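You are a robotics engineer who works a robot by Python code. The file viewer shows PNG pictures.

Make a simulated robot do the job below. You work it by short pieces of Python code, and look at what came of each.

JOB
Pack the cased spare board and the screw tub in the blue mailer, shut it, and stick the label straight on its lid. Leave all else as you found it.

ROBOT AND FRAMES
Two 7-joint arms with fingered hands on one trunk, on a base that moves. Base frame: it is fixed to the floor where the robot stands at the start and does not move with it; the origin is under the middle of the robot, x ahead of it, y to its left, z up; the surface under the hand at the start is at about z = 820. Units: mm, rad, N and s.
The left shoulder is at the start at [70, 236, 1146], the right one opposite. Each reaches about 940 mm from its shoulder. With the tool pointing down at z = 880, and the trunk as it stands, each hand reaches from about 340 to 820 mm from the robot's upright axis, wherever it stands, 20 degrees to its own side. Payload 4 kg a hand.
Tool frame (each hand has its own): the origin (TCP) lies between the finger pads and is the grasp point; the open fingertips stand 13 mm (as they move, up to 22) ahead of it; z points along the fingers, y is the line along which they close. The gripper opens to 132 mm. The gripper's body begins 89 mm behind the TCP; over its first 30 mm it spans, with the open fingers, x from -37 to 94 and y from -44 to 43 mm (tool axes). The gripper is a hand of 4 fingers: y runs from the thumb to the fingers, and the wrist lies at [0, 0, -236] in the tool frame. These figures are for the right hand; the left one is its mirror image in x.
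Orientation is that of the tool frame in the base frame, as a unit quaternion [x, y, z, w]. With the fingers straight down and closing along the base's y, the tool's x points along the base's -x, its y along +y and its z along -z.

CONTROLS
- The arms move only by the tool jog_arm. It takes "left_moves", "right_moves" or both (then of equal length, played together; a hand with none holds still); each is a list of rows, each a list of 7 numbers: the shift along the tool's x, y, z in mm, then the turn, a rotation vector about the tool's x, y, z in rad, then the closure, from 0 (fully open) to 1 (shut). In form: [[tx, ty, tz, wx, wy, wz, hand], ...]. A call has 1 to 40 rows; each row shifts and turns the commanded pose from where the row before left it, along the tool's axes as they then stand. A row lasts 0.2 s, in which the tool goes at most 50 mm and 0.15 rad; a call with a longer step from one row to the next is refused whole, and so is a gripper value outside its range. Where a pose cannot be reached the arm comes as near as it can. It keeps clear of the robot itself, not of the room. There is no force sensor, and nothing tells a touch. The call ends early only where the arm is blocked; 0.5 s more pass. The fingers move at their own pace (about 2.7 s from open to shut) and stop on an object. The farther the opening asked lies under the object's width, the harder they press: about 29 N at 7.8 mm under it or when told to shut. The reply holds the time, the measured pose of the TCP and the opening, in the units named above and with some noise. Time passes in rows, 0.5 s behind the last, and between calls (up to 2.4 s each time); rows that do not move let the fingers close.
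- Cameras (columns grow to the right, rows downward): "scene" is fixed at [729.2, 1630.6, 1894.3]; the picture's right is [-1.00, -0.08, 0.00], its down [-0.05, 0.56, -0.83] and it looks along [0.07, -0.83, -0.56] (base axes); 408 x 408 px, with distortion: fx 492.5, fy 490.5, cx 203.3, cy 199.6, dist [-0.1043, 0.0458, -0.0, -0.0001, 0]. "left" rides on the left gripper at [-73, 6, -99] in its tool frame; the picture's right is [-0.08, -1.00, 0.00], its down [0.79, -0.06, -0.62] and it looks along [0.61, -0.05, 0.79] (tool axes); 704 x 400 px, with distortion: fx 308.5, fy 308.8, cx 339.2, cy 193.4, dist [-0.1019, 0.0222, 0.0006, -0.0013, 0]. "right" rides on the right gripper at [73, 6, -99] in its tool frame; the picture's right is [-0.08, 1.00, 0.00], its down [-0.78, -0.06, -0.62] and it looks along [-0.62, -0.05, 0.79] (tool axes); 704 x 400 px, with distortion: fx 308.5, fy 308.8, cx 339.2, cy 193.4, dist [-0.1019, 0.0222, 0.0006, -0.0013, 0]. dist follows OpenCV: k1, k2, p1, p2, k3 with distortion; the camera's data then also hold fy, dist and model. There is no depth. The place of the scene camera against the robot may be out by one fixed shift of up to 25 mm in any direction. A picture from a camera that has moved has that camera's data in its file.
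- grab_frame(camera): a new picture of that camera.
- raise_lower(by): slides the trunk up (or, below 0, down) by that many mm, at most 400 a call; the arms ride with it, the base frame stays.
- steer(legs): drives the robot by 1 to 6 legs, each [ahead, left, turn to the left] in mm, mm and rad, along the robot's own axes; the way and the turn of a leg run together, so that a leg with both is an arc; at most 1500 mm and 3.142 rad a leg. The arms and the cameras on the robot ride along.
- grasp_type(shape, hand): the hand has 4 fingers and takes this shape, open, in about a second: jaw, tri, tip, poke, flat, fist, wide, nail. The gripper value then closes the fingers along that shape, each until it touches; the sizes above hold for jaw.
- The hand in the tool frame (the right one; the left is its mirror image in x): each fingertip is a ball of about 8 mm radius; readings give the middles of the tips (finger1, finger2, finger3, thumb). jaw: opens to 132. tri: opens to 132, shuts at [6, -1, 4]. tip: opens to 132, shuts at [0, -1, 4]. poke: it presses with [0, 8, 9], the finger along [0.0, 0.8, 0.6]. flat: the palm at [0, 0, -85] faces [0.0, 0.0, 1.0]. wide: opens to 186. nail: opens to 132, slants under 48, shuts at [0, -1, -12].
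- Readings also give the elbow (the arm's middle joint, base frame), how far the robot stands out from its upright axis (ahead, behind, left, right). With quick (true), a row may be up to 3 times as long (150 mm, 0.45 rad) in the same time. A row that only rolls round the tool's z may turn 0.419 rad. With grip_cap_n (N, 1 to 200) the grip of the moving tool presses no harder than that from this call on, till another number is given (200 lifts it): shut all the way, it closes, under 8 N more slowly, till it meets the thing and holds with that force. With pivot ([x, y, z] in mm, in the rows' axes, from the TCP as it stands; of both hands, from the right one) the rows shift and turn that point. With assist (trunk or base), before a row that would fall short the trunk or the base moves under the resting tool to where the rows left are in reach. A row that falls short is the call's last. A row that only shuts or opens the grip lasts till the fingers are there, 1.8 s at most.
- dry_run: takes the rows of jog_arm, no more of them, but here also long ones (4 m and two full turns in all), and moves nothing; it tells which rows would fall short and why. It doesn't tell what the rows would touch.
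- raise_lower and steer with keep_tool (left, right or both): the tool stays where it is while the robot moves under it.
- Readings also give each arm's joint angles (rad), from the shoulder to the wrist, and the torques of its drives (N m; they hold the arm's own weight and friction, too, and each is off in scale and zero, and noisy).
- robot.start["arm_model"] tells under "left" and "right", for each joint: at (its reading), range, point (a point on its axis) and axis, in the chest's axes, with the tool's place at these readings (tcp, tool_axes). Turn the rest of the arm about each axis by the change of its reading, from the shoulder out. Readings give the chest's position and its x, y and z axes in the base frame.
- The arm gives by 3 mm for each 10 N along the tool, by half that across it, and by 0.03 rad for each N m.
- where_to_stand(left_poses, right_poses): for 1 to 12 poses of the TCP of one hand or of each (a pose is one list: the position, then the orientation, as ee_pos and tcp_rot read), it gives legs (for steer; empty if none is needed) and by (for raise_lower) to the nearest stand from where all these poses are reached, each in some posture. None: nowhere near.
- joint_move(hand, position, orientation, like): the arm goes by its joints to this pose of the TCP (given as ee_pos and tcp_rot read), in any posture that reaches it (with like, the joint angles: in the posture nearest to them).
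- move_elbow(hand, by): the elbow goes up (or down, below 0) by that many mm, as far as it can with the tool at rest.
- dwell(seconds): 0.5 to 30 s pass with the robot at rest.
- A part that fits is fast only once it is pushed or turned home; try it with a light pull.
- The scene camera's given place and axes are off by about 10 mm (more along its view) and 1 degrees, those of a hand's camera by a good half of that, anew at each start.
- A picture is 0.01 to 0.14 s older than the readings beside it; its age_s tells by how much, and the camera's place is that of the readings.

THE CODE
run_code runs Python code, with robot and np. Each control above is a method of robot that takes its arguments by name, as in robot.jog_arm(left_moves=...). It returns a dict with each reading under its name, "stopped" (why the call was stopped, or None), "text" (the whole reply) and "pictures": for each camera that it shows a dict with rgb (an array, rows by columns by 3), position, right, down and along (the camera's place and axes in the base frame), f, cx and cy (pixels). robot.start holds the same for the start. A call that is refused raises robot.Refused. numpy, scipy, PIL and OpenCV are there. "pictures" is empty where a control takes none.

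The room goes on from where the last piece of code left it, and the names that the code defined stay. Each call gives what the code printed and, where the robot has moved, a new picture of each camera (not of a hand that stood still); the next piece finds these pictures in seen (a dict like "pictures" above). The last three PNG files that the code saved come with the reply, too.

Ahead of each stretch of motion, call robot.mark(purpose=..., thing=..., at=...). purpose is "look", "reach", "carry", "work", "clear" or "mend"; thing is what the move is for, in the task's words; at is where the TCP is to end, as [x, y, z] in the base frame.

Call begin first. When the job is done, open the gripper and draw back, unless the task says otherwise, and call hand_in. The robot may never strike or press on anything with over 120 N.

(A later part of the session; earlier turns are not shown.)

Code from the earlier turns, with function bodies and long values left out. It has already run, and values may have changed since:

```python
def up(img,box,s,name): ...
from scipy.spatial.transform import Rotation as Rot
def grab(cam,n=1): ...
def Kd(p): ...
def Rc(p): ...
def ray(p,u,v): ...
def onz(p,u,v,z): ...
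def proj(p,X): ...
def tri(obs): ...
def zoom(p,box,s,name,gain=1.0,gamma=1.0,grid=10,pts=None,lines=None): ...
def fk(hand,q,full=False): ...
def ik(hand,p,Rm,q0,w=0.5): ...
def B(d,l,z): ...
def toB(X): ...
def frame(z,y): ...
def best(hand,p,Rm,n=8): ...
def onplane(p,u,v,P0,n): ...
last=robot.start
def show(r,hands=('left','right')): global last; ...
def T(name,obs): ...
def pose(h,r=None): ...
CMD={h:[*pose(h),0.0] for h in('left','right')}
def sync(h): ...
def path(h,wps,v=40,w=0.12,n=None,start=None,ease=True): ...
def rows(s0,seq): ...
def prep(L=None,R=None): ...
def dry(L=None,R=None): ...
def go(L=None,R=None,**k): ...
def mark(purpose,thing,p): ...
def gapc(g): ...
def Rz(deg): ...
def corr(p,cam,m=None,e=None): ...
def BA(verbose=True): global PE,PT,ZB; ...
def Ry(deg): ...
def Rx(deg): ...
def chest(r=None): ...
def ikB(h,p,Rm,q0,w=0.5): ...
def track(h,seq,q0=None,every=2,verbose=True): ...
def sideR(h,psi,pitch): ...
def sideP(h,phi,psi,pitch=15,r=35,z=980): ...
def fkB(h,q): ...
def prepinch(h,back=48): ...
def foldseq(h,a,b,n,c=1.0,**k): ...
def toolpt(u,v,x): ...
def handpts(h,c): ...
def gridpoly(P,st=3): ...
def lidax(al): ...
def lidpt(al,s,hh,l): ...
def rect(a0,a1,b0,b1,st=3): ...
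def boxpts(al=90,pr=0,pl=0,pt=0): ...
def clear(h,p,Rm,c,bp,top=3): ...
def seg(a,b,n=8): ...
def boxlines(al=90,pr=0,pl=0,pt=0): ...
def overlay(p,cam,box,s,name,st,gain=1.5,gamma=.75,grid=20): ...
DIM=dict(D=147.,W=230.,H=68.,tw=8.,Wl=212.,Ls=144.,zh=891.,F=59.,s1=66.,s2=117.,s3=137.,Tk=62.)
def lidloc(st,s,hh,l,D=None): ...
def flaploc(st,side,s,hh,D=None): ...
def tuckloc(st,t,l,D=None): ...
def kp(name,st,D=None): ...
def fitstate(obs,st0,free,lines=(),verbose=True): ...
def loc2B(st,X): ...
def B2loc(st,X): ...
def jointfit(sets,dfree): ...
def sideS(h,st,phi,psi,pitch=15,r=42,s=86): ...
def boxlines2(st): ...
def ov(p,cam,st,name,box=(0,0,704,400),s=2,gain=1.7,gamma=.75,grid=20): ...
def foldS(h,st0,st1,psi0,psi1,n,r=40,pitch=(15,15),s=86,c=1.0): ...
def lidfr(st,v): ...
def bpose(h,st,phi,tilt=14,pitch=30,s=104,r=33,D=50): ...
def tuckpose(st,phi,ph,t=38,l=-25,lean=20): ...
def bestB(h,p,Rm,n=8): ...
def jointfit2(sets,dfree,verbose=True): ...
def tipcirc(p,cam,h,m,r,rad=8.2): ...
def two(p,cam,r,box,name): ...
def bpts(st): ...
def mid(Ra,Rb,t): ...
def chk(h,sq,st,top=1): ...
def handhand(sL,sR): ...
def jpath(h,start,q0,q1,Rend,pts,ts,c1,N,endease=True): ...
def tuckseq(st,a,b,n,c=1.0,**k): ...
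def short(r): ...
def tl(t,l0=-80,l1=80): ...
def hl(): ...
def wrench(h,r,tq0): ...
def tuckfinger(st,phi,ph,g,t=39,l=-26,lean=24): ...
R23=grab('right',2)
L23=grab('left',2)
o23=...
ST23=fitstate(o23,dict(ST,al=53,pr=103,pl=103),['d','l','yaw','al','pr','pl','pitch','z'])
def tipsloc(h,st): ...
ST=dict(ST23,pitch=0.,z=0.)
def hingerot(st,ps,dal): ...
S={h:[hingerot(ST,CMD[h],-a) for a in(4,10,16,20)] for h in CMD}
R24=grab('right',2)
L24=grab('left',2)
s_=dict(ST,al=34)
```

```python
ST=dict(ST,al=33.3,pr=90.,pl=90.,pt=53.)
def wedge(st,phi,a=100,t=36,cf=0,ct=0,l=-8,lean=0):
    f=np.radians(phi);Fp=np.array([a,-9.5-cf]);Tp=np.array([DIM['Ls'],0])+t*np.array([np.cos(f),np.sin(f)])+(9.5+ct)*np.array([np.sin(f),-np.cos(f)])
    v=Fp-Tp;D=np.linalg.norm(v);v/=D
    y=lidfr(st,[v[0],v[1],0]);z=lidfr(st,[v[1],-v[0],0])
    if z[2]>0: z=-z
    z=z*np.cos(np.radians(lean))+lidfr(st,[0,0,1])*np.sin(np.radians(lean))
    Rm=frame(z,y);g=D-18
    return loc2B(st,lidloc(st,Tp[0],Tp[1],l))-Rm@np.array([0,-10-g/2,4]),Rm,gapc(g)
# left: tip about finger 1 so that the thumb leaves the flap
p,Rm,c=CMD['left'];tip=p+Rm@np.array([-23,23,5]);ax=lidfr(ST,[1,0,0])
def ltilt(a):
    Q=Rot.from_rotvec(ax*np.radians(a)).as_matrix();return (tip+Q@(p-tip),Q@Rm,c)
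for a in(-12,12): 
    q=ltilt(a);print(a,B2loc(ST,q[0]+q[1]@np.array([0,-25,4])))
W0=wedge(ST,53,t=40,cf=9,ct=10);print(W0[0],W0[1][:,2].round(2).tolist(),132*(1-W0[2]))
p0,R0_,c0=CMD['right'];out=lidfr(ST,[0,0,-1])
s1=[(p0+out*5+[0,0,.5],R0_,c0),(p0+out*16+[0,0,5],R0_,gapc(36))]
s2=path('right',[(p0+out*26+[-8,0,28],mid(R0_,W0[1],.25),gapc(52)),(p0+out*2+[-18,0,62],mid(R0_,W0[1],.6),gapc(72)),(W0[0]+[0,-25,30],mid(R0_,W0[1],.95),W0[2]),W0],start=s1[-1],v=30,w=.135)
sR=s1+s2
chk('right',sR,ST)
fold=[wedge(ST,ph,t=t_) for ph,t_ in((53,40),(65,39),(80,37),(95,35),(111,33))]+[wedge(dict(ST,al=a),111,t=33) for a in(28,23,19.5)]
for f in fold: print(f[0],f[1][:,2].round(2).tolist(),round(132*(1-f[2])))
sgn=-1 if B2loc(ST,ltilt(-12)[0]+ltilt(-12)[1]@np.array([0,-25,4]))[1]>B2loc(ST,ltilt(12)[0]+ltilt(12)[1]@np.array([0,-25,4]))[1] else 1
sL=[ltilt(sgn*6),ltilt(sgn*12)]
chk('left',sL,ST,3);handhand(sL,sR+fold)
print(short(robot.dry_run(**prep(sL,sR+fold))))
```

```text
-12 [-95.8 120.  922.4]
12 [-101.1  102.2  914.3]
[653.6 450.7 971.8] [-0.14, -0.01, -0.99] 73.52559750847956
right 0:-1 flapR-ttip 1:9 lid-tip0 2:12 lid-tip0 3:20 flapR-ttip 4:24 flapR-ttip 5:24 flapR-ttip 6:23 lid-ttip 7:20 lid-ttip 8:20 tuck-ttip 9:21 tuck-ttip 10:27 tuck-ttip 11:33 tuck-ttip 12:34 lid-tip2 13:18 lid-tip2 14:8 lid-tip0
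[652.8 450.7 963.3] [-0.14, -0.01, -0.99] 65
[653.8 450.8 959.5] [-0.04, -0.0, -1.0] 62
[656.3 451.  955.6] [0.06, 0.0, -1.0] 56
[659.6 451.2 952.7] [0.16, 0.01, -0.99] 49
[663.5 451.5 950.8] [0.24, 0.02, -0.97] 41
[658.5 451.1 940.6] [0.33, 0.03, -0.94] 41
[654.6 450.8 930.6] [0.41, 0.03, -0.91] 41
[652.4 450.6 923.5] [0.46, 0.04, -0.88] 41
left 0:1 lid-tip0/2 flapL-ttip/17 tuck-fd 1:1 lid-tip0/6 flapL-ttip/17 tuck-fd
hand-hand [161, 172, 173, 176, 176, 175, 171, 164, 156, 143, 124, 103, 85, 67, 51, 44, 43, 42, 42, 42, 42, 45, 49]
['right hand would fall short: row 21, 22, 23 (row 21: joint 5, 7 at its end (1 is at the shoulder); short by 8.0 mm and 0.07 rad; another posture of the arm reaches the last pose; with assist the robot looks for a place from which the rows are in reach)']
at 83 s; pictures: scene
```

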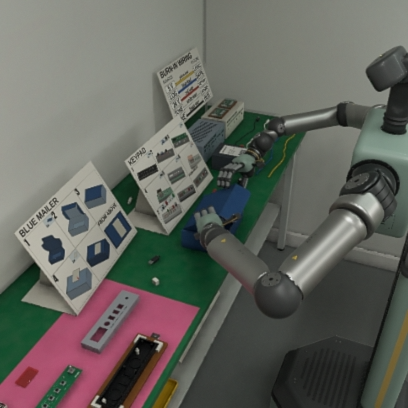

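```python
def wedge(st,phi,a=100,t=36,cf=0,ct=0,l=-4,lean=18):
    f=np.radians(phi);Tp=np.array([DIM['Ls'],0])+t*np.array([np.cos(f),np.sin(f)])+(9.5+ct)*np.array([np.sin(f),-np.cos(f)])
    Fp=np.array([a,-9.5-cf]);off=np.zeros(2)
    for it in range(4):
        v=Fp-off-Tp;D=np.linalg.norm(v);v/=D;zz=np.array([v[1],-v[0]]);zz=zz if zz[1]>0 else -zz
        off=zz*(23*np.sin(np.radians(lean))+1)
    y=lidfr(st,[v[0],v[1],0]);z=lidfr(st,[zz[0],zz[1],0])
    z=z*np.cos(np.radians(lean))+lidfr(st,[0,0,1])*np.sin(np.radians(lean))
    Rm=frame(z,y);g=D-18
    return loc2B(st,lidloc(st,Tp[0],Tp[1],l))-Rm@np.array([0,-10-g/2,4]),Rm,gapc(g)
for lean_ in(10,16,24):
    W0=wedge(ST,53,t=40,cf=8,ct=9,lean=lean_)
    s2=path('right',[(p0+out*26+[-8,0,28],mid(R0_,W0[1],.25),gapc(52)),(p0+out*2+[-18,0,62],mid(R0_,W0[1],.6),gapc(72)),(W0[0]+[0,-25,28],mid(R0_,W0[1],.95),W0[2]),W0],start=s1[-1],v=30,w=.135)
    sR=s1+s2
    fold=[wedge(ST,ph,t=t_,lean=lean_) for ph,t_ in((53,40),(65,39),(80,37),(95,35),(111,33))]+[wedge(dict(ST,al=a),111,t=33,lean=lean_) for a in(28,23,19.5)]
    press=[wedge(dict(ST,al=a),ph,t=t_,ct=ct,lean=lean_) for a,ph,t_,ct in((18,105,26,6),(13,100,18,12),(7,95,12,18),(0,90,8,22))]
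    print(lean_,short(robot.dry_run(**prep(sL,sR+fold+press))))
    track('right',sR+fold+press,every=4)
```

```text
10 ['every row is in reach']
right 0 [692. 351. 941.] e 0.0 [0.96, 1.04, -1.18, 1.82, -0.59, 0.34, 1.38] elb [ 365.  -65. 1119.] wr [ 632.  147. 1044.]
right 4 [687. 331. 965.] e 0.0 [1.1, 1.06, -1.15, 1.91, -0.83, 0.2, 1.67] elb [ 373.  -69. 1148.] wr [ 625.  155. 1110.]
right 8 [ 674.  353. 1002.] e 0.0 [1.42, 0.8, -1.2, 1.88, -1.34, 0.09, 2.25] elb [ 456.  -10. 1197.] wr [ 637.  241. 1207.]
right 12 [ 653.  431. 1001.] e 0.0 [1.77, 0.36, -1.59, 1.59, -1.45, 0.31, 2.72] elb [ 526.  125. 1290.] wr [ 669.  384. 1232.]
right 16 [653. 454. 962.] e 0.0 [1.71, 0.31, -1.62, 1.63, -1.38, 0.17, 2.82] elb [ 533.  141. 1272.] wr [ 652.  413. 1195.]
right 20 [657. 454. 943.] e 0.0 [1.65, 0.4, -1.64, 1.98, -1.28, -0.35, 2.98] elb [ 526.  109. 1248.] wr [ 565.  406. 1155.]
right 24 [641. 453. 921.] e 0.0 [1.46, 0.4, -1.45, 1.92, -1.45, -0.35, 2.93] elb [ 527.  112. 1191.] wr [ 573.  407. 1142.]
right 26 [632. 452. 898.] e 0.0 [1.42, 0.4, -1.48, 1.92, -1.42, -0.38, 2.92] elb [ 525.  111. 1178.] wr [ 568.  406. 1121.]
16 ['every row is in reach']
right 0 [692. 351. 941.] e 0.0 [0.96, 1.04, -1.18, 1.82, -0.59, 0.34, 1.38] elb [ 365.  -65. 1119.] wr [ 632.  147. 1044.]
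right 4 [686. 330. 967.] e 0.0 [1.11, 1.06, -1.15, 1.91, -0.84, 0.21, 1.69] elb [ 373.  -69. 1149.] wr [ 626.  154. 1112.]
right 8 [ 671.  360. 1002.] e 0.0 [1.42, 0.78, -1.2, 1.86, -1.34, 0.11, 2.3] elb [ 459.   -6. 1196.] wr [ 641.  244. 1206.]
right 12 [653. 446. 986.] e 0.0 [1.65, 0.38, -1.48, 1.59, -1.44, 0.24, 2.72] elb [ 528.  117. 1254.] wr [ 670.  380. 1212.]
right 16 [655. 454. 959.] e 0.0 [1.6, 0.44, -1.5, 1.8, -1.33, -0.02, 2.82] elb [ 523.   98. 1236.] wr [ 624.  386. 1183.]
right 20 [652. 454. 934.] e 0.0 [1.51, 0.53, -1.59, 2.11, -1.17, -0.56, 2.85] elb [ 511.   70. 1207.] wr [ 539.  379. 1127.]
right 24 [635. 452. 912.] e 0.0 [1.51, 0.5, -1.57, 1.98, -1.23, -0.3, 2.86] elb [ 515.   79. 1205.] wr [ 572.  382. 1129.]
right 25 [632. 452. 899.] e 0.0 [1.48, 0.5, -1.59, 2.0, -1.2, -0.35, 2.85] elb [ 513.   78. 1196.] wr [ 564.  381. 1114.]
24 ['every row is in reach']
right 0 [692. 351. 941.] e 0.0 [0.96, 1.04, -1.18, 1.82, -0.59, 0.34, 1.38] elb [ 365.  -65. 1119.] wr [ 632.  147. 1044.]
right 4 [685. 330. 969.] e 0.0 [1.1, 1.06, -1.15, 1.9, -0.84, 0.24, 1.71] elb [ 373.  -69. 1149.] wr [ 628.  151. 1113.]
right 8 [ 666.  375. 1003.] e 0.0 [1.4, 0.77, -1.19, 1.85, -1.32, 0.15, 2.36] elb [ 461.   -4. 1191.] wr [ 644.  248. 1201.]
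right 12 [653. 453. 976.] e 0.0 [1.49, 0.45, -1.32, 1.64, -1.43, 0.16, 2.68] elb [ 521.   93. 1206.] wr [ 667.  358. 1192.]
right 16 [657. 453. 957.] e 0.0 [1.4, 0.58, -1.33, 1.95, -1.26, -0.21, 2.7] elb [ 500.   54. 1181.] wr [ 599.  352. 1163.]
right 20 [649. 453. 927.] e 0.0 [1.24, 0.69, -1.42, 2.18, -0.96, -0.69, 2.48] elb [ 468.   21. 1136.] wr [ 524.  347. 1098.]
right 24 [631. 451. 900.] e 0.0 [1.28, 0.63, -1.4, 2.05, -1.13, -0.39, 2.65] elb [ 483.   39. 1146.] wr [ 562.  350. 1102.]
at 83 s; pictures: scene
```

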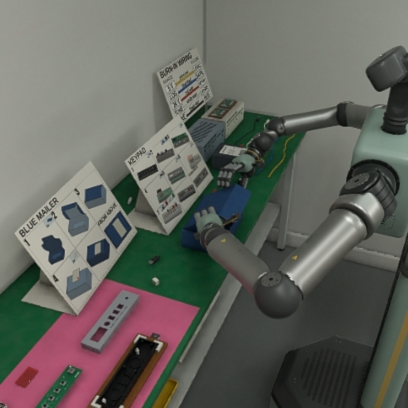

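```python
def wedge(st,phi,a=100,t=36,cf=0,ct=0,l=-10,beta=17):
    f=np.radians(phi);Tp=np.array([DIM['Ls'],0])+t*np.array([np.cos(f),np.sin(f)])+(9.5+ct)*np.array([np.sin(f),-np.cos(f)])
    Tq=loc2B(st,lidloc(st,Tp[0],Tp[1],l));Fq=loc2B(st,lidloc(st,a,-9.5-cf,l+(Tp[0]-a)*np.tan(np.radians(beta))))
    y=Fq-Tq;D=np.linalg.norm(y);y/=D;x=np.cross(y,lidfr(st,[0,1,0]));x/=np.linalg.norm(x)
    if x[1]<0:x=-x
    Rm=np.array([x,y,np.cross(x,y)]).T;g=D-18
    return Tq-Rm@np.array([0,-10-g/2,4.5]),Rm,gapc(g)
W0=wedge(ST,53,t=40,cf=8,ct=9)
s2=path('right',[(p0+out*26+[-8,0,28],mid(R0_,W0[1],.25),gapc(52)),(p0+out*2+[-18,0,62],mid(R0_,W0[1],.6),gapc(72)),(W0[0]+[0,-25,28],mid(R0_,W0[1],.95),W0[2]),W0],start=s1[-1],v=30,w=.135)
sR=s1+s2
fold=[wedge(ST,ph,t=t_) for ph,t_ in((53,40),(65,39),(80,37),(95,35),(111,33))]+[wedge(dict(ST,al=a),111,t=33) for a in(28,23,19.5)]
press=[wedge(dict(ST,al=a),ph,t=t_,ct=ct) for a,ph,t_,ct in((18,105,26,6),(13,100,18,12),(7,95,12,18),(0,90,8,22))]
t=short(robot.dry_run(**prep(sL,sR+fold+press)));print(t)
chk('right',sR,ST);handhand(sL,sR+fold)
print(clear('right',*fold[4],bpts(dict(ST,pt=111)),4),clear('right',*fold[-1],bpts(dict(ST,pt=111,al=19.5)),4))
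if t==['every row is in reach']:
    mark('reach','tuck flap of the blue mailer',W0[0])
    r=go(sL,sR)
    R25=grab('right',2);L25=grab('left',2)
    ov(R25,'right',ST,'a.png');ov(L25,'left',ST,'b.png',box=(220,0,640,300),s=3)
```

```text
['every row is in reach']
right 0:-1 flapR-ttip 1:9 lid-tip0 2:13 lid-tip0 3:20 lid-tip0 4:25 flapR-ttip 5:26 flapR-ttip 6:23 lid-ttip 7:23 lid-ttip 8:21 tuck-ttip 9:24 tuck-ttip 10:30 tuck-ttip 11:32 lid-tip2 12:17 lid-tip2 13:8 lid-tip1
hand-hand [161, 172, 174, 176, 176, 173, 166, 157, 143, 118, 89, 64, 44, 37, 38, 40, 43, 46, 49, 48, 48, 48]
[(-0.3, 'lid', 'tip1'), (0.2, 'tuck', 'ttip'), (41.7, 'walls', 'ttip'), (64.6, 'flapR', 'block')] [(-0.3, 'lid', 'tip1'), (0.2, 'tuck', 'ttip'), (7.1, 'walls', 'ttip'), (64.6, 'flapR', 'block')]
t 86.8 stopped None
left B [675.1 573.1 943.8] gap 30.1 jaw z [0.288, -0.761, -0.581] y [0.495, -0.401, 0.771]
   q [1.089, 1.148, -1.288, 2.009, -0.632, 0.147, 1.482] elbowB [ 365.8  994.9 1157.3] tq [16.73, 4.3, 7.62, 0.5, 1.14, 0.48, -0.21]
right B [651.4 461.9 971.6] gap 75.0 jaw z [-0.181, 0.105, -0.978] y [0.931, 0.337, -0.137]
   q [1.876, 0.154, -1.869, 1.435, -1.309, 0.538, 2.512] elbowB [ 531.6  193.8 1323.9] tq [16.78, 1.7, 7.44, -1.57, 0.03, 0.22, -0.06]
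   err [-1.  -0.1 -0.3] [ 3.  2. -3.] mrad; rows 2
   err [-1.5  0.9  0.3] [-1. -3. -4.] mrad; rows 14
at 87 s; pictures: scene, right, left, a.png, b.png
```

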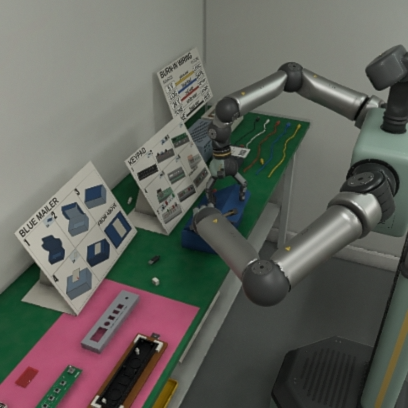

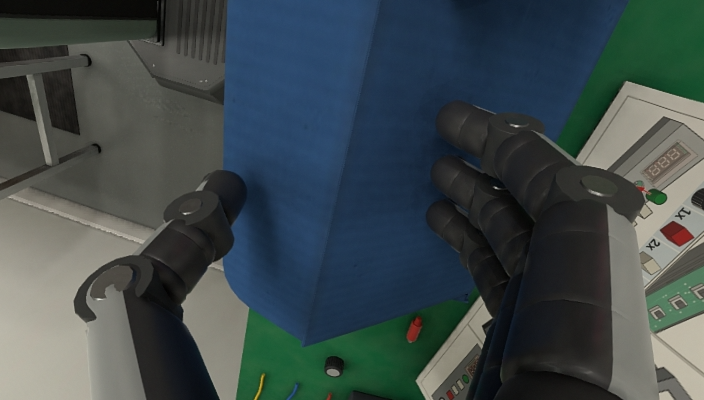

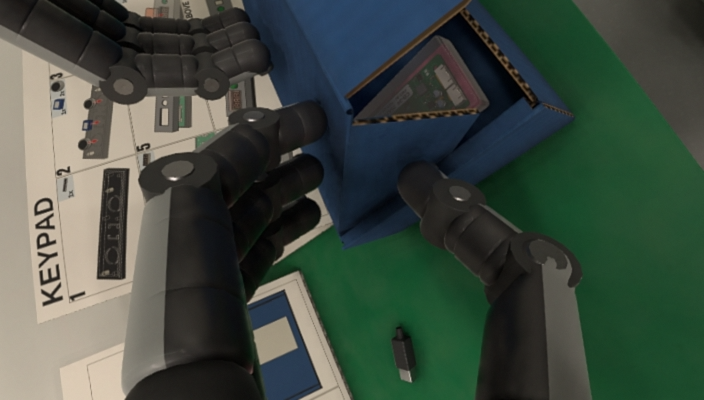

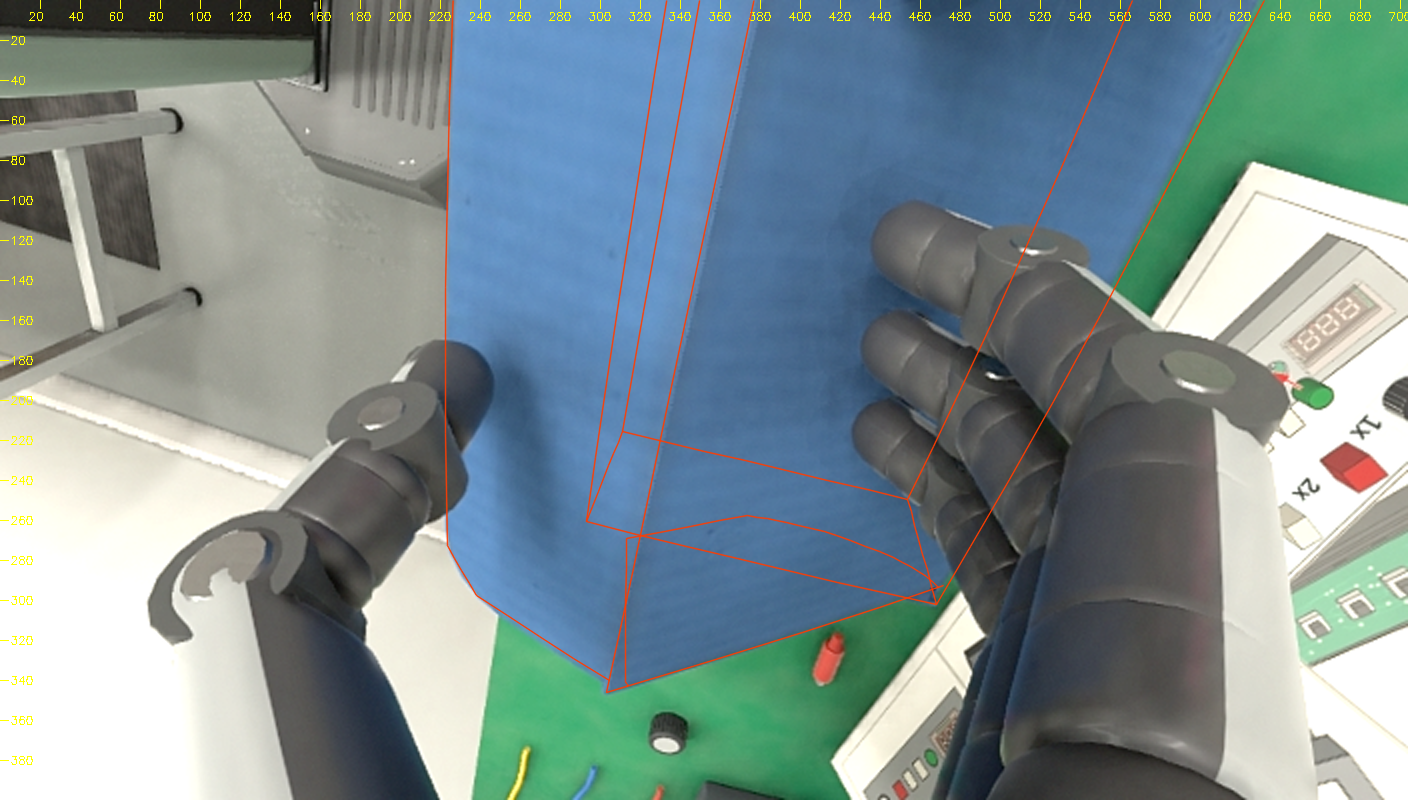

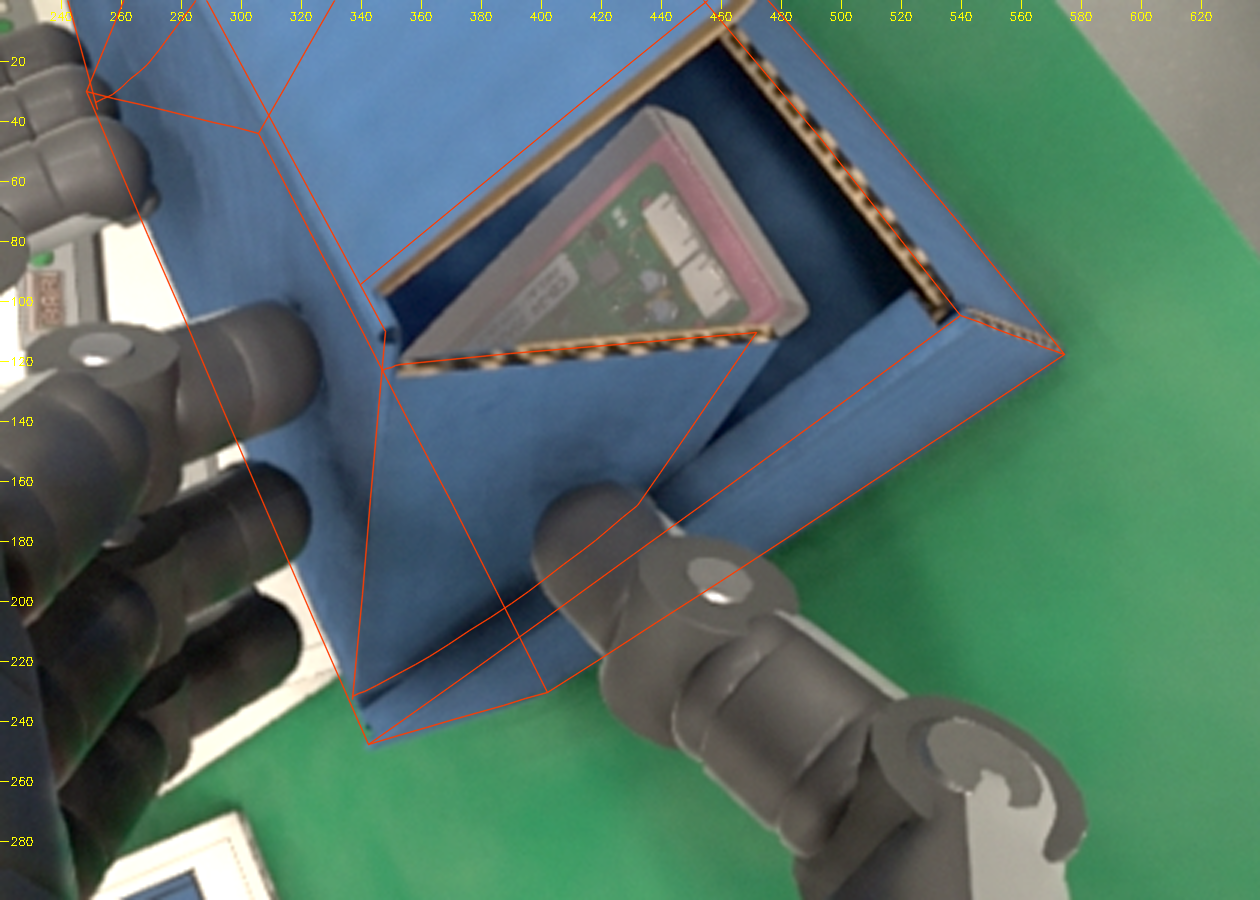

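```python
sq=[wedge(ST,53,t=40,cf=2,ct=3)]+[wedge(dict(ST,al=al),ph,t=t_,a=a_) for al,ph,t_,a_ in((32,55,40,100),(31.5,65,39,100.4),(31.3,76,38,100.8),(31,88,37,101.2),(31,100,36,101.6),(31,112,35,102))]
mark('work','tuck flap of the blue mailer',sq[-1][0])
r=go(R=sq)
print(r['right_fingertips'])
R26=grab('right',2);L26=grab('left',2)
s_=dict(ST,al=31,pt=112)
ov(R26,'right',s_,'a.png');ov(L26,'left',s_,'b.png',box=(220,0,640,300),s=3)
```

```text
t 88.8 stopped None
right B [658.9 454.4 947. ] gap 42.5 jaw z [0.269, 0.246, -0.931] y [0.907, 0.261, 0.331]
   q [1.855, 0.405, -1.869, 1.951, -1.038, -0.093, 2.789] elbowB [ 516.8  108.1 1311.1] tq [14.41, 0.64, 7.64, -0.8, 0.62, -0.32, -0.02]
   err [-1.2  0.3  0.8] [ 2.  4. -0.] mrad; rows 7
[[22.9, 28.5, 4.4], [-0.7, 29.5, 4.2], [-22.7, 28.2, 5.5], [-0.2, -32.0, 4.2]]
at 89 s; pictures: scene, right, a.png, b.png
```

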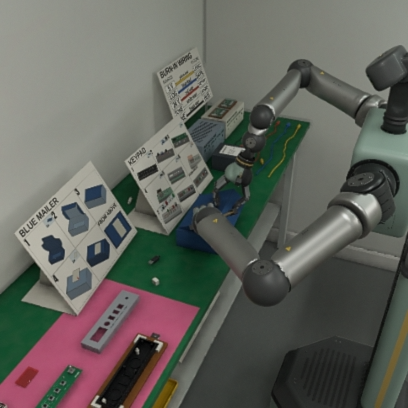

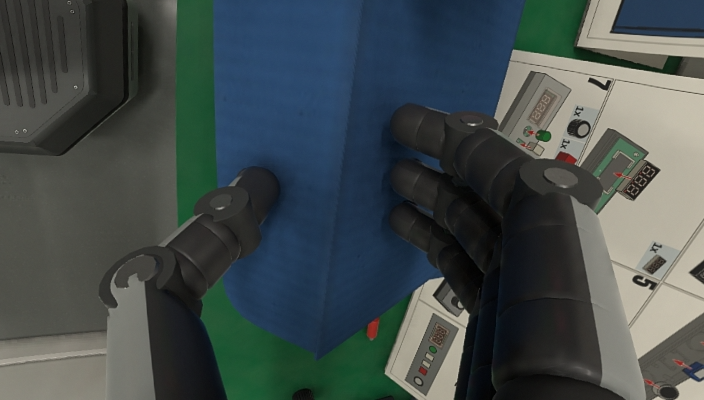

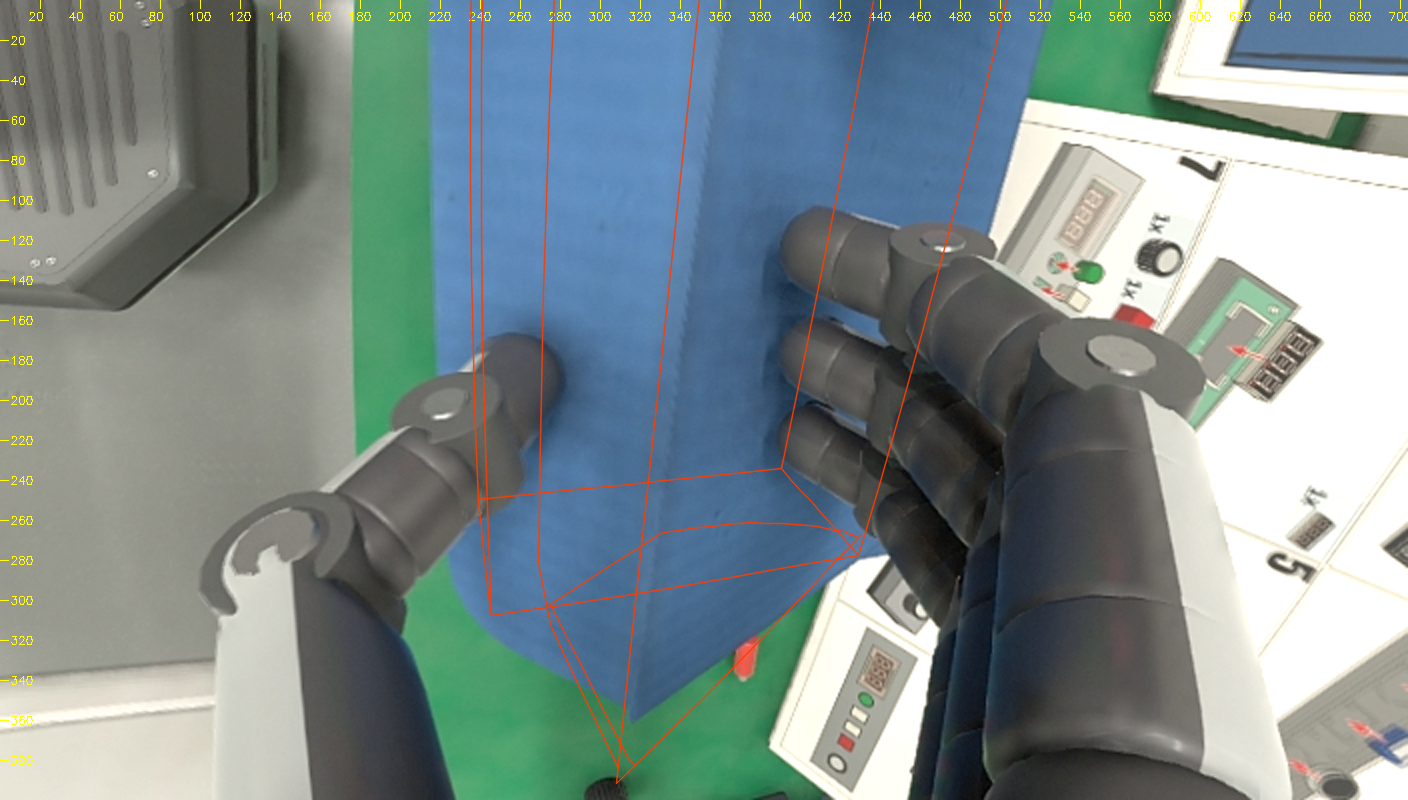

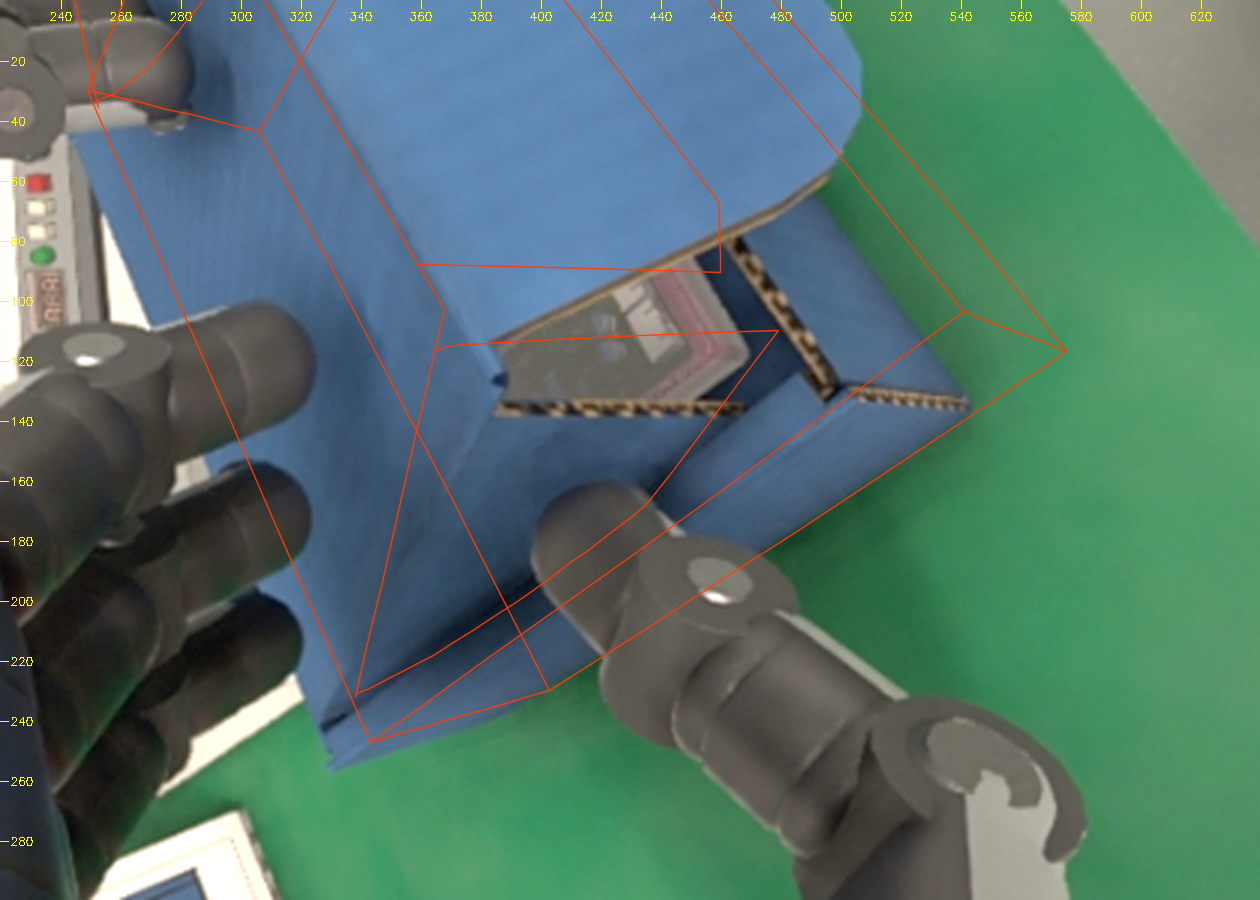

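```python
o26=[(R26,'right',{'lid_R':(316,360)}),(L26,'left',{'lid_L':(386,127),'f3_L':(386,136),'Bt_L':(330,256),'Ft_L':(499,131),'Fb_L':(543,135)})]
def ll_(s,h,l0=-80,l1=80): return lambda st:(loc2B(st,lidloc(st,s,h,l0)),loc2B(st,lidloc(st,s,h,l1)))
LN=[(R26,'right',tl(62),[(213,0),(216,100),(219,170)]),(R26,'right',tl(0),[(361,0),(346,150),(325,300)]),(R26,'right',ll_(-1.5,-1),[(524,0),(513,50),(497,112)]),
(L26,'left',lambda st:(loc2B(st,tuckloc(st,0,100)),loc2B(st,tuckloc(st,40,100))),[(385,113),(430,92),(470,74)])]
ST26=fitstate(o26,dict(ST,d=790,al=23,pt=65),['d','l','yaw','al','pt'],lines=LN)
print(tipsloc('left',ST26),tipsloc('right',ST26))
for h in CMD: print(h,clear(h,*pose(h),CMD[h][2],bpts(ST26),4))
ov(R26,'right',ST26,'a.png');ov(L26,'left',ST26,'b.png',box=(220,0,640,300),s=3)
```

```text
{'d': 788.9, 'l': 469.0, 'yaw': 4.5, 'al': 23.1, 'pr': 90.0, 'pl': 90.0, 'pt': 66.8, 'pitch': 0.0, 'roll': 0.0, 'z': 0.0}
[ 1.7 -2.7 -0.9 -0.4 -2.   0.2 -0.8  0.1  1.5  0.9  0.9  1.7 -0.8 -0.1
  0.2  1.1  3.8  0.5 -2.3 -0.8 -0.   0.3  0.6  1.2]
[[133.4 -23.3  88.3]
 [112.7 -25.2  98.2]
 [ 93.1 -27.3 108. ]
 [118.9  17.3 119.9]] [[125.6 -17.   23.9]
 [118.2 -16.8   1.5]
 [111.9 -14.  -19.5]
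 [162.7  24.2  -9.6]]
left [(5.6, 'flapL', 'ttip'), (13.0, 'lid', 'ttip'), (15.9, 'tuck', 'tip0'), (23.6, 'walls', 'ttip')]
right [(-1.3, 'tuck', 'ttip'), (5.4, 'lid', 'tip2'), (36.0, 'walls', 'ttip'), (73.0, 'flapL', 'tip0')]
at 89 s; pictures: a.png, b.png
```

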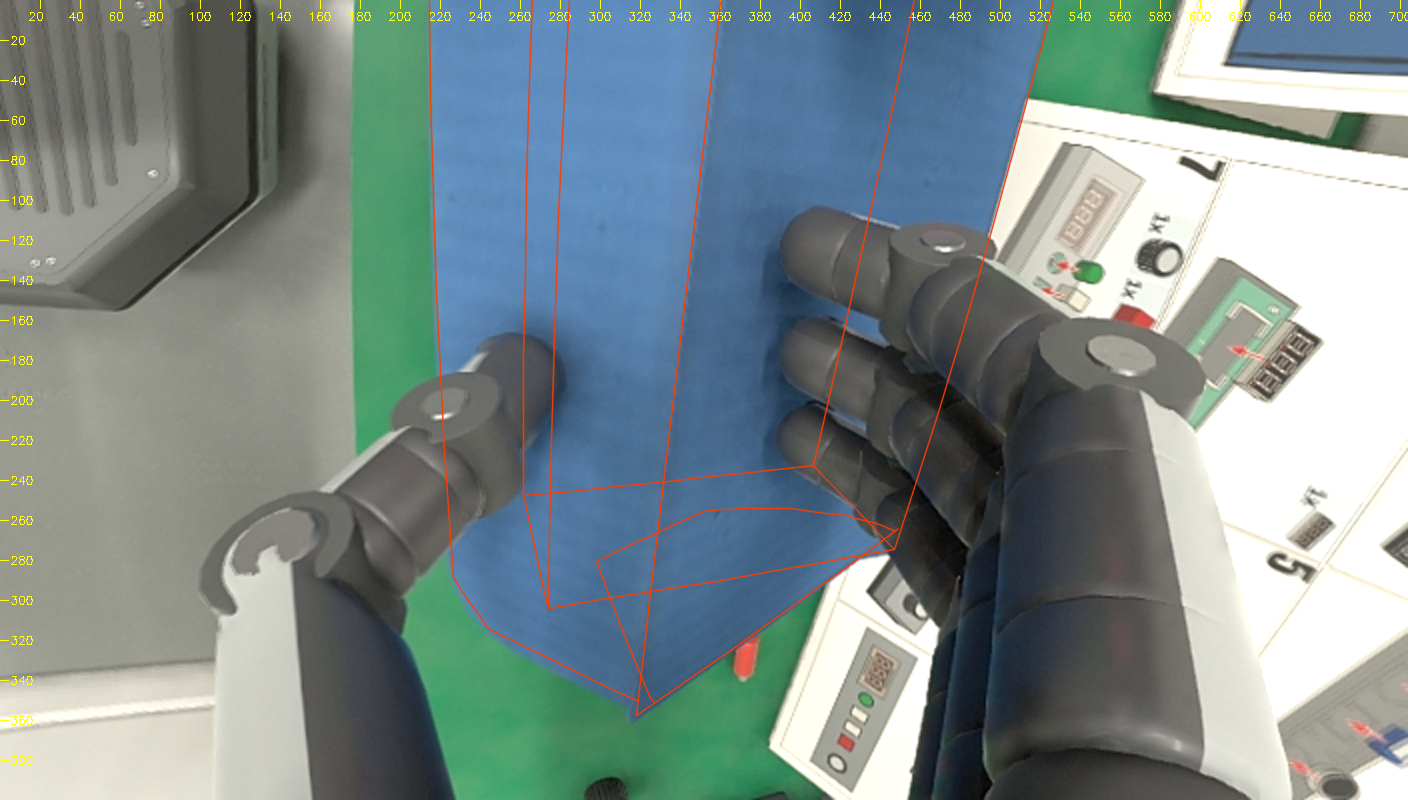

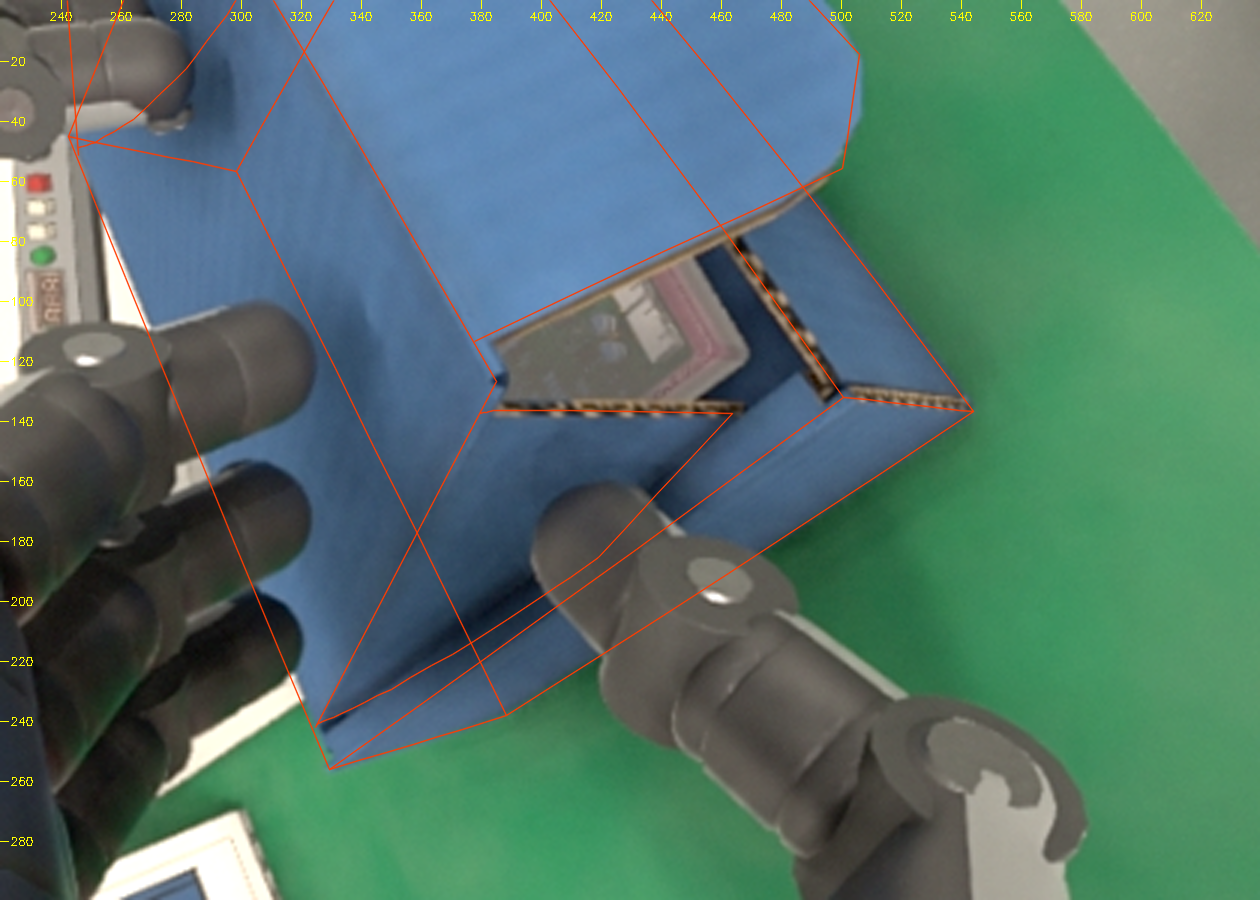

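```python
ST=dict(ST26)
def brace(st,l=-2,back=10.5,z=886,g=14,lean=22,tiltb=4,yawo=0):
    Tq=loc2B(st,[back,l,z]);Rm=Rz(st['yaw']+yawo)@Ry(tiltb)@frame([0,-np.sin(np.radians(lean)),-np.cos(np.radians(lean))],[1,0,0])
    return Tq-Rm@np.array([0,-10-g/2,4]),Rm,gapc(g)
cur=tuple(CMD['right'])
for kw in(dict(),dict(tiltb=0,lean=25,yawo=-12),dict(tiltb=-4,lean=25,yawo=-15,z=888)):
    Bp=brace(ST,**kw);pl_,Rl_,cl_=CMD['left']
    sL=path('left',[(pl_+[6,14,22],mid(Rl_,Bp[1],.12),None),((745,590,985),mid(Rl_,Bp[1],.5),Bp[2]),((808,520,945),mid(Rl_,Bp[1],.92),None),(Bp[0]+[6,6,20],Bp[1],None),Bp],v=32,w=.13)
    print(kw,Bp[0],Bp[1][:,2].round(2).tolist(),len(sL),short(robot.dry_run(**prep(sL,None))))
    print(clear('left',*Bp,bpts(dict(ST,al=29)),4));chk('left',sL,ST);handhand(sL,[cur]);print(track('left',sL,verbose=False).round(2).tolist())
```

```text
{} [816.6 470.7 888.5] [-0.03, -0.38, -0.92] 13 ['every row is in reach']
[(-2.7, 'lid', 'td'), (-2.1, 'walls', 'td'), (18.4, 'card', 'fp'), (44.2, 'bench', '')]
left 0:12 flapL-ttip 1:21 flapL-ttip 2:27 flapL-ttip 3:37 flapL-ttip 4:48 flapL-ttip 5:55 flapL-ttip 6:53 flapL-ttip 7:50 lid-ttip 8:44 lid-ttip 9:36 lid-ttip 10:22 lid-ttip 11:7 lid-ttip 12:-3 lid-td
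hand-hand [55, 62, 65, 66, 72, 84, 96, 90, 76, 70, 71, 72, 69]
[1.52, 0.04, -1.65, 0.53, -1.31, 0.4, 2.21]
{'tiltb': 0, 'lean': 25, 'yawo': -12} [816.6 467.3 889.6] [-0.05, -0.42, -0.91] 12 ['every row is in reach']
[(-2.6, 'lid', 'td'), (-2.0, 'walls', 'td'), (14.5, 'card', 'fp'), (45.4, 'bench', '')]
left 0:13 flapL-ttip 1:22 flapL-ttip 2:31 lid-ttip 3:43 lid-ttip 4:54 flapL-ttip 5:54 flapL-ttip 6:50 lid-ttip 7:43 lid-ttip 8:34 lid-ttip 9:21 lid-ttip 10:7 lid-ttip 11:-3 lid-td
hand-hand [56, 62, 66, 72, 82, 91, 97, 84, 76, 76, 75, 73]
[1.53, 0.03, -1.74, 0.51, -1.27, 0.53, 2.01]
{'tiltb': -4, 'lean': 25, 'yawo': -15, 'z': 888} [816.3 466.5 892.8] [-0.01, -0.43, -0.9] 11 ['every row is in reach']
[(-2.2, 'lid', 'td'), (-1.4, 'walls', 'td'), (17.9, 'card', 'fm'), (49.6, 'bench', '')]
left 0:14 flapL-ttip 1:23 lid-ttip 2:35 flapL-ttip 3:48 flapL-ttip 4:55 flapL-ttip 5:50 lid-ttip 6:44 lid-ttip 7:34 lid-ttip 8:23 lid-ttip 9:8 lid-ttip 10:-2 lid-td
hand-hand [57, 63, 69, 75, 85, 94, 88, 78, 75, 75, 72]
[1.5, 0.13, -1.59, 0.68, -1.27, 0.35, 1.98]
at 89 s; pictures: scene
```

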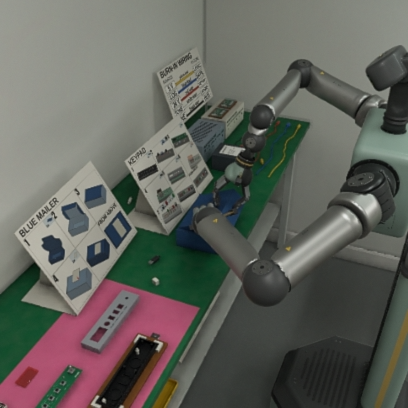

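```python
Bp=brace(ST,tiltb=-2,lean=24,yawo=-10,z=887,back=13.5,l=-4)
sL=path('left',[(pl_+[6,14,22],mid(Rl_,Bp[1],.12),None),((745,590,985),mid(Rl_,Bp[1],.5),Bp[2]),((808,520,945),mid(Rl_,Bp[1],.92),None),(Bp[0]+[5,5,18],Bp[1],None),Bp],v=30,w=.13)
print(clear('left',*Bp,bpts(ST),4),short(robot.dry_run(**prep(sL,None))))
mark('mend','blue mailer',Bp[0])
r=go(L=sL)
R27=grab('right',2);L27=grab('left',2)
ov(R27,'right',ST,'a.png');ov(L27,'left',ST,'b.png')
print(clear('left',*pose('left'),CMD['left'][2],bpts(ST),3))
```

```text
[(0.1, 'lid', 'td'), (0.7, 'walls', 'td'), (15.7, 'card', 'fm'), (47.9, 'bench', '')] ['every row is in reach']
t 92.7 stopped None
left B [820.8 466.3 891.1] gap 13.7 jaw z [-0.006, -0.41, -0.912] y [0.995, -0.095, 0.037]
   q [1.524, 0.15, -1.62, 0.747, -1.246, 0.353, 2.126] elbowB [ 553.7  706.  1203.7] tq [25.33, 0.53, 4.44, -0.95, -0.03, 0.52, -0.22]
   err [ 1.2  0.2 -0.1] [-2. -2.  0.] mrad; rows 12
[(1.2, 'lid', 'td'), (1.7, 'walls', 'td'), (14.6, 'card', 'fm')]
at 93 s; pictures: scene, left, a.png, b.png
```

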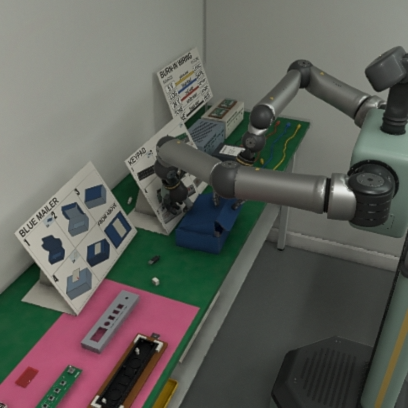

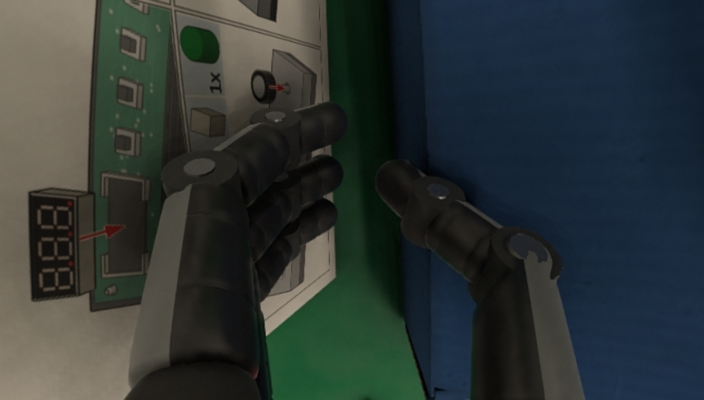

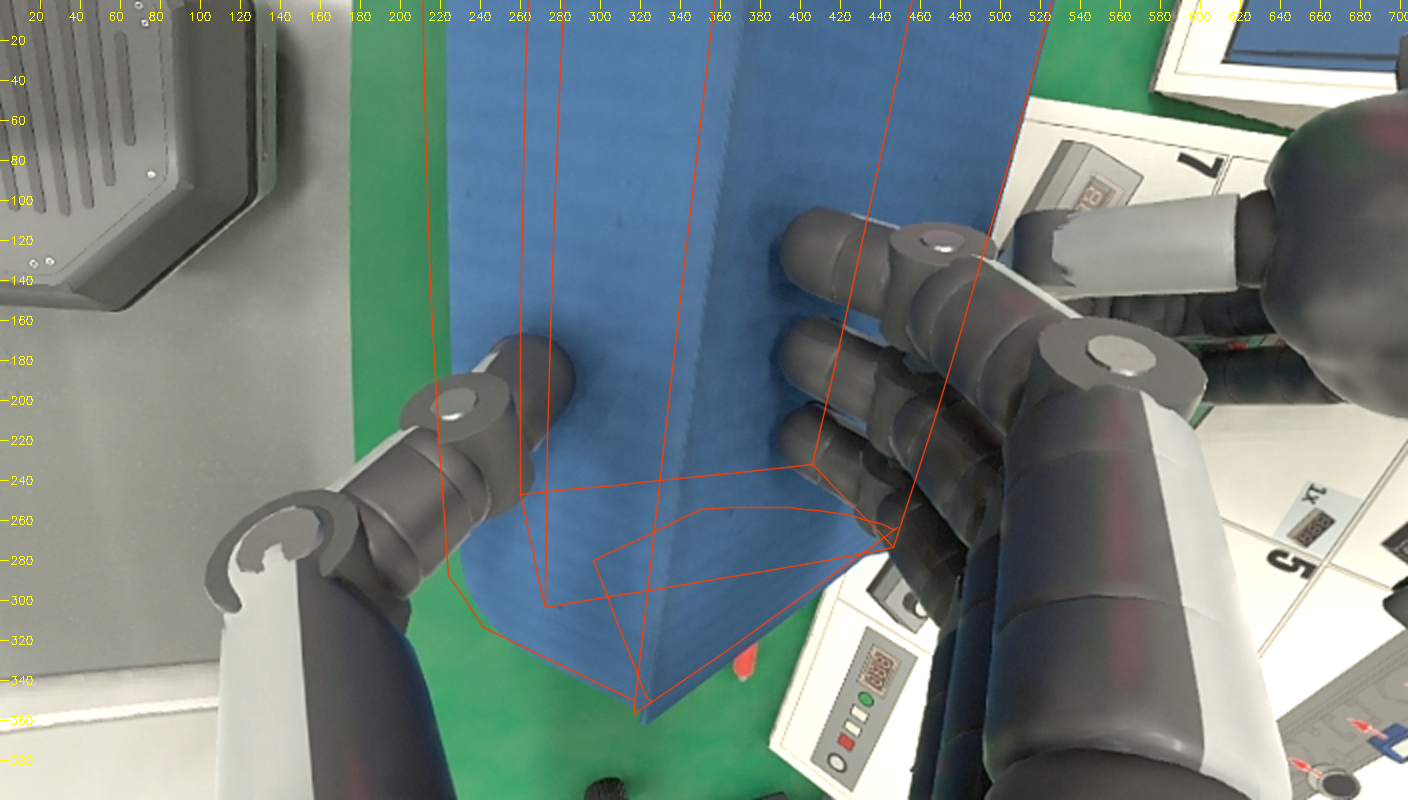

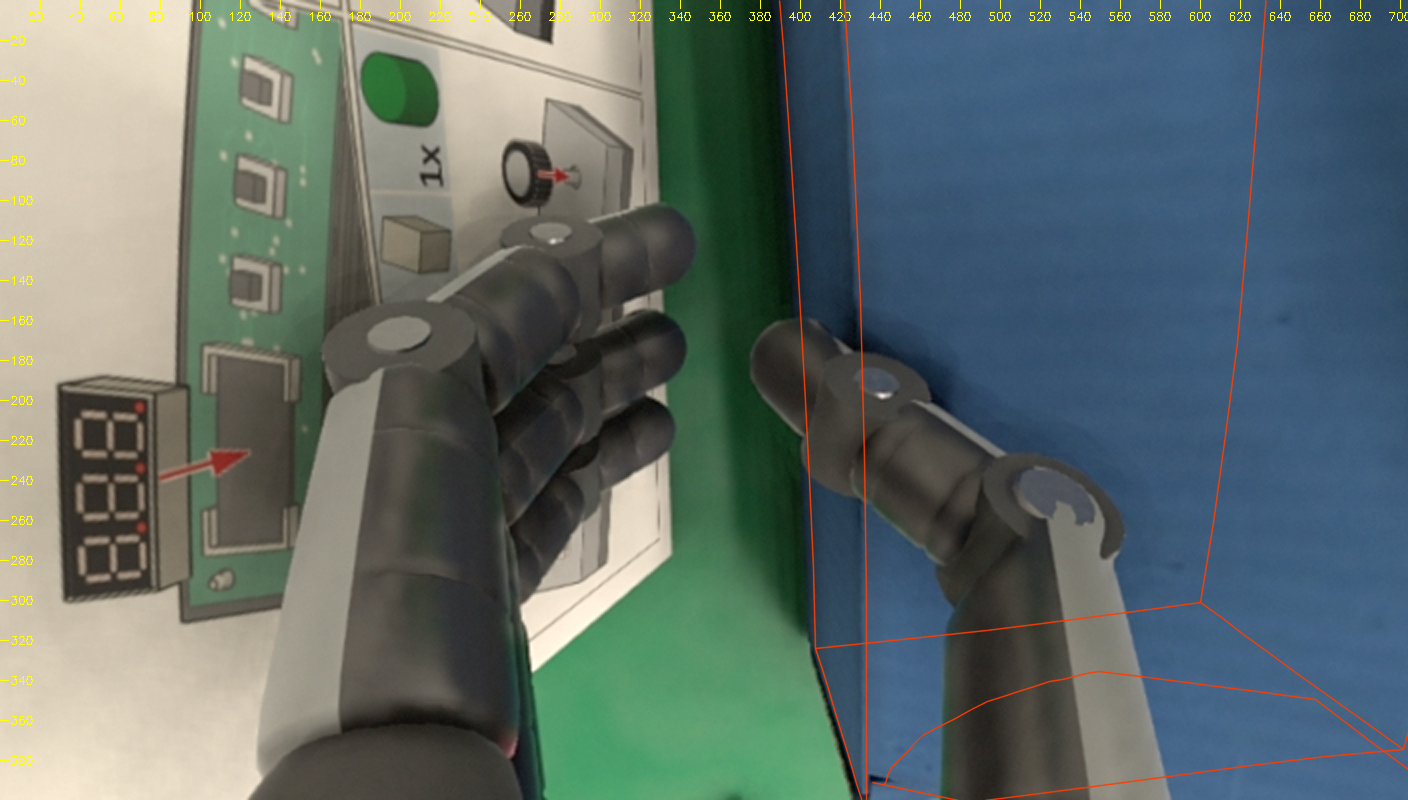

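```python
ST=dict(ST,d=791.5)
sq=[wedge(dict(ST,al=al),ph,t=t_,a=a_,cf=cf) for al,ph,t_,a_,cf in((23,74,30,116,5),(23.3,82,30,114,5),(24.8,91,29.5,112,4))]
for s in [CMD['right']]+sq: print(s[0],s[1][:,2].round(2).tolist(),round(132*(1-s[2]),1))
mark('work','tuck flap of the blue mailer',sq[-1][0])
r=go(R=sq)
print(r['right_fingertips'],r['left_fingertips'])
R28=grab('right',2);L28=grab('left',2);S28=grab('scene',8)
s_=dict(ST,al=24.5,pt=88)
ov(R28,'right',s_,'a.png');ov(L28,'left',s_,'b.png');ov(S28,'scene',s_,'c.png',box=(160,170,260,270),s=9,grid=10)
```

```text
[660.  454.1 946.2] [0.27, 0.24, -0.93] 41.7
[662.2 455.  944.2] [0.27, 0.21, -0.94] 44.0
[664.5 454.8 942.7] [0.3, 0.23, -0.93] 44.0
[668.3 454.7 943.6] [0.31, 0.23, -0.92] 42.3
t 93.8 stopped None
right B [665.4 454.8 943.2] gap 44.7 jaw z [0.312, 0.229, -0.922] y [0.889, 0.273, 0.369]
   q [1.855, 0.386, -1.876, 1.951, -1.044, -0.145, 2.786] elbowB [ 521.1  116.2 1307.4] tq [14.83, 1.12, 8.12, -1.65, 0.61, -1.1, 0.04]
   err [-2.9  0.2 -0.4] [-4. -1. -4.] mrad; rows 3
[[22.9, 28.8, 5.2], [-0.7, 29.5, 4.2], [-22.6, 29.4, 5.2], [-0.1, -34.2, 3.5]] [[-23.2, 15.5, 4.9], [-0.2, 15.1, 5.1], [22.4, 16.1, 6.7], [-0.1, -16.0, 2.2]]
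at 94 s; pictures: scene, right, a.png, b.png, c.png
```

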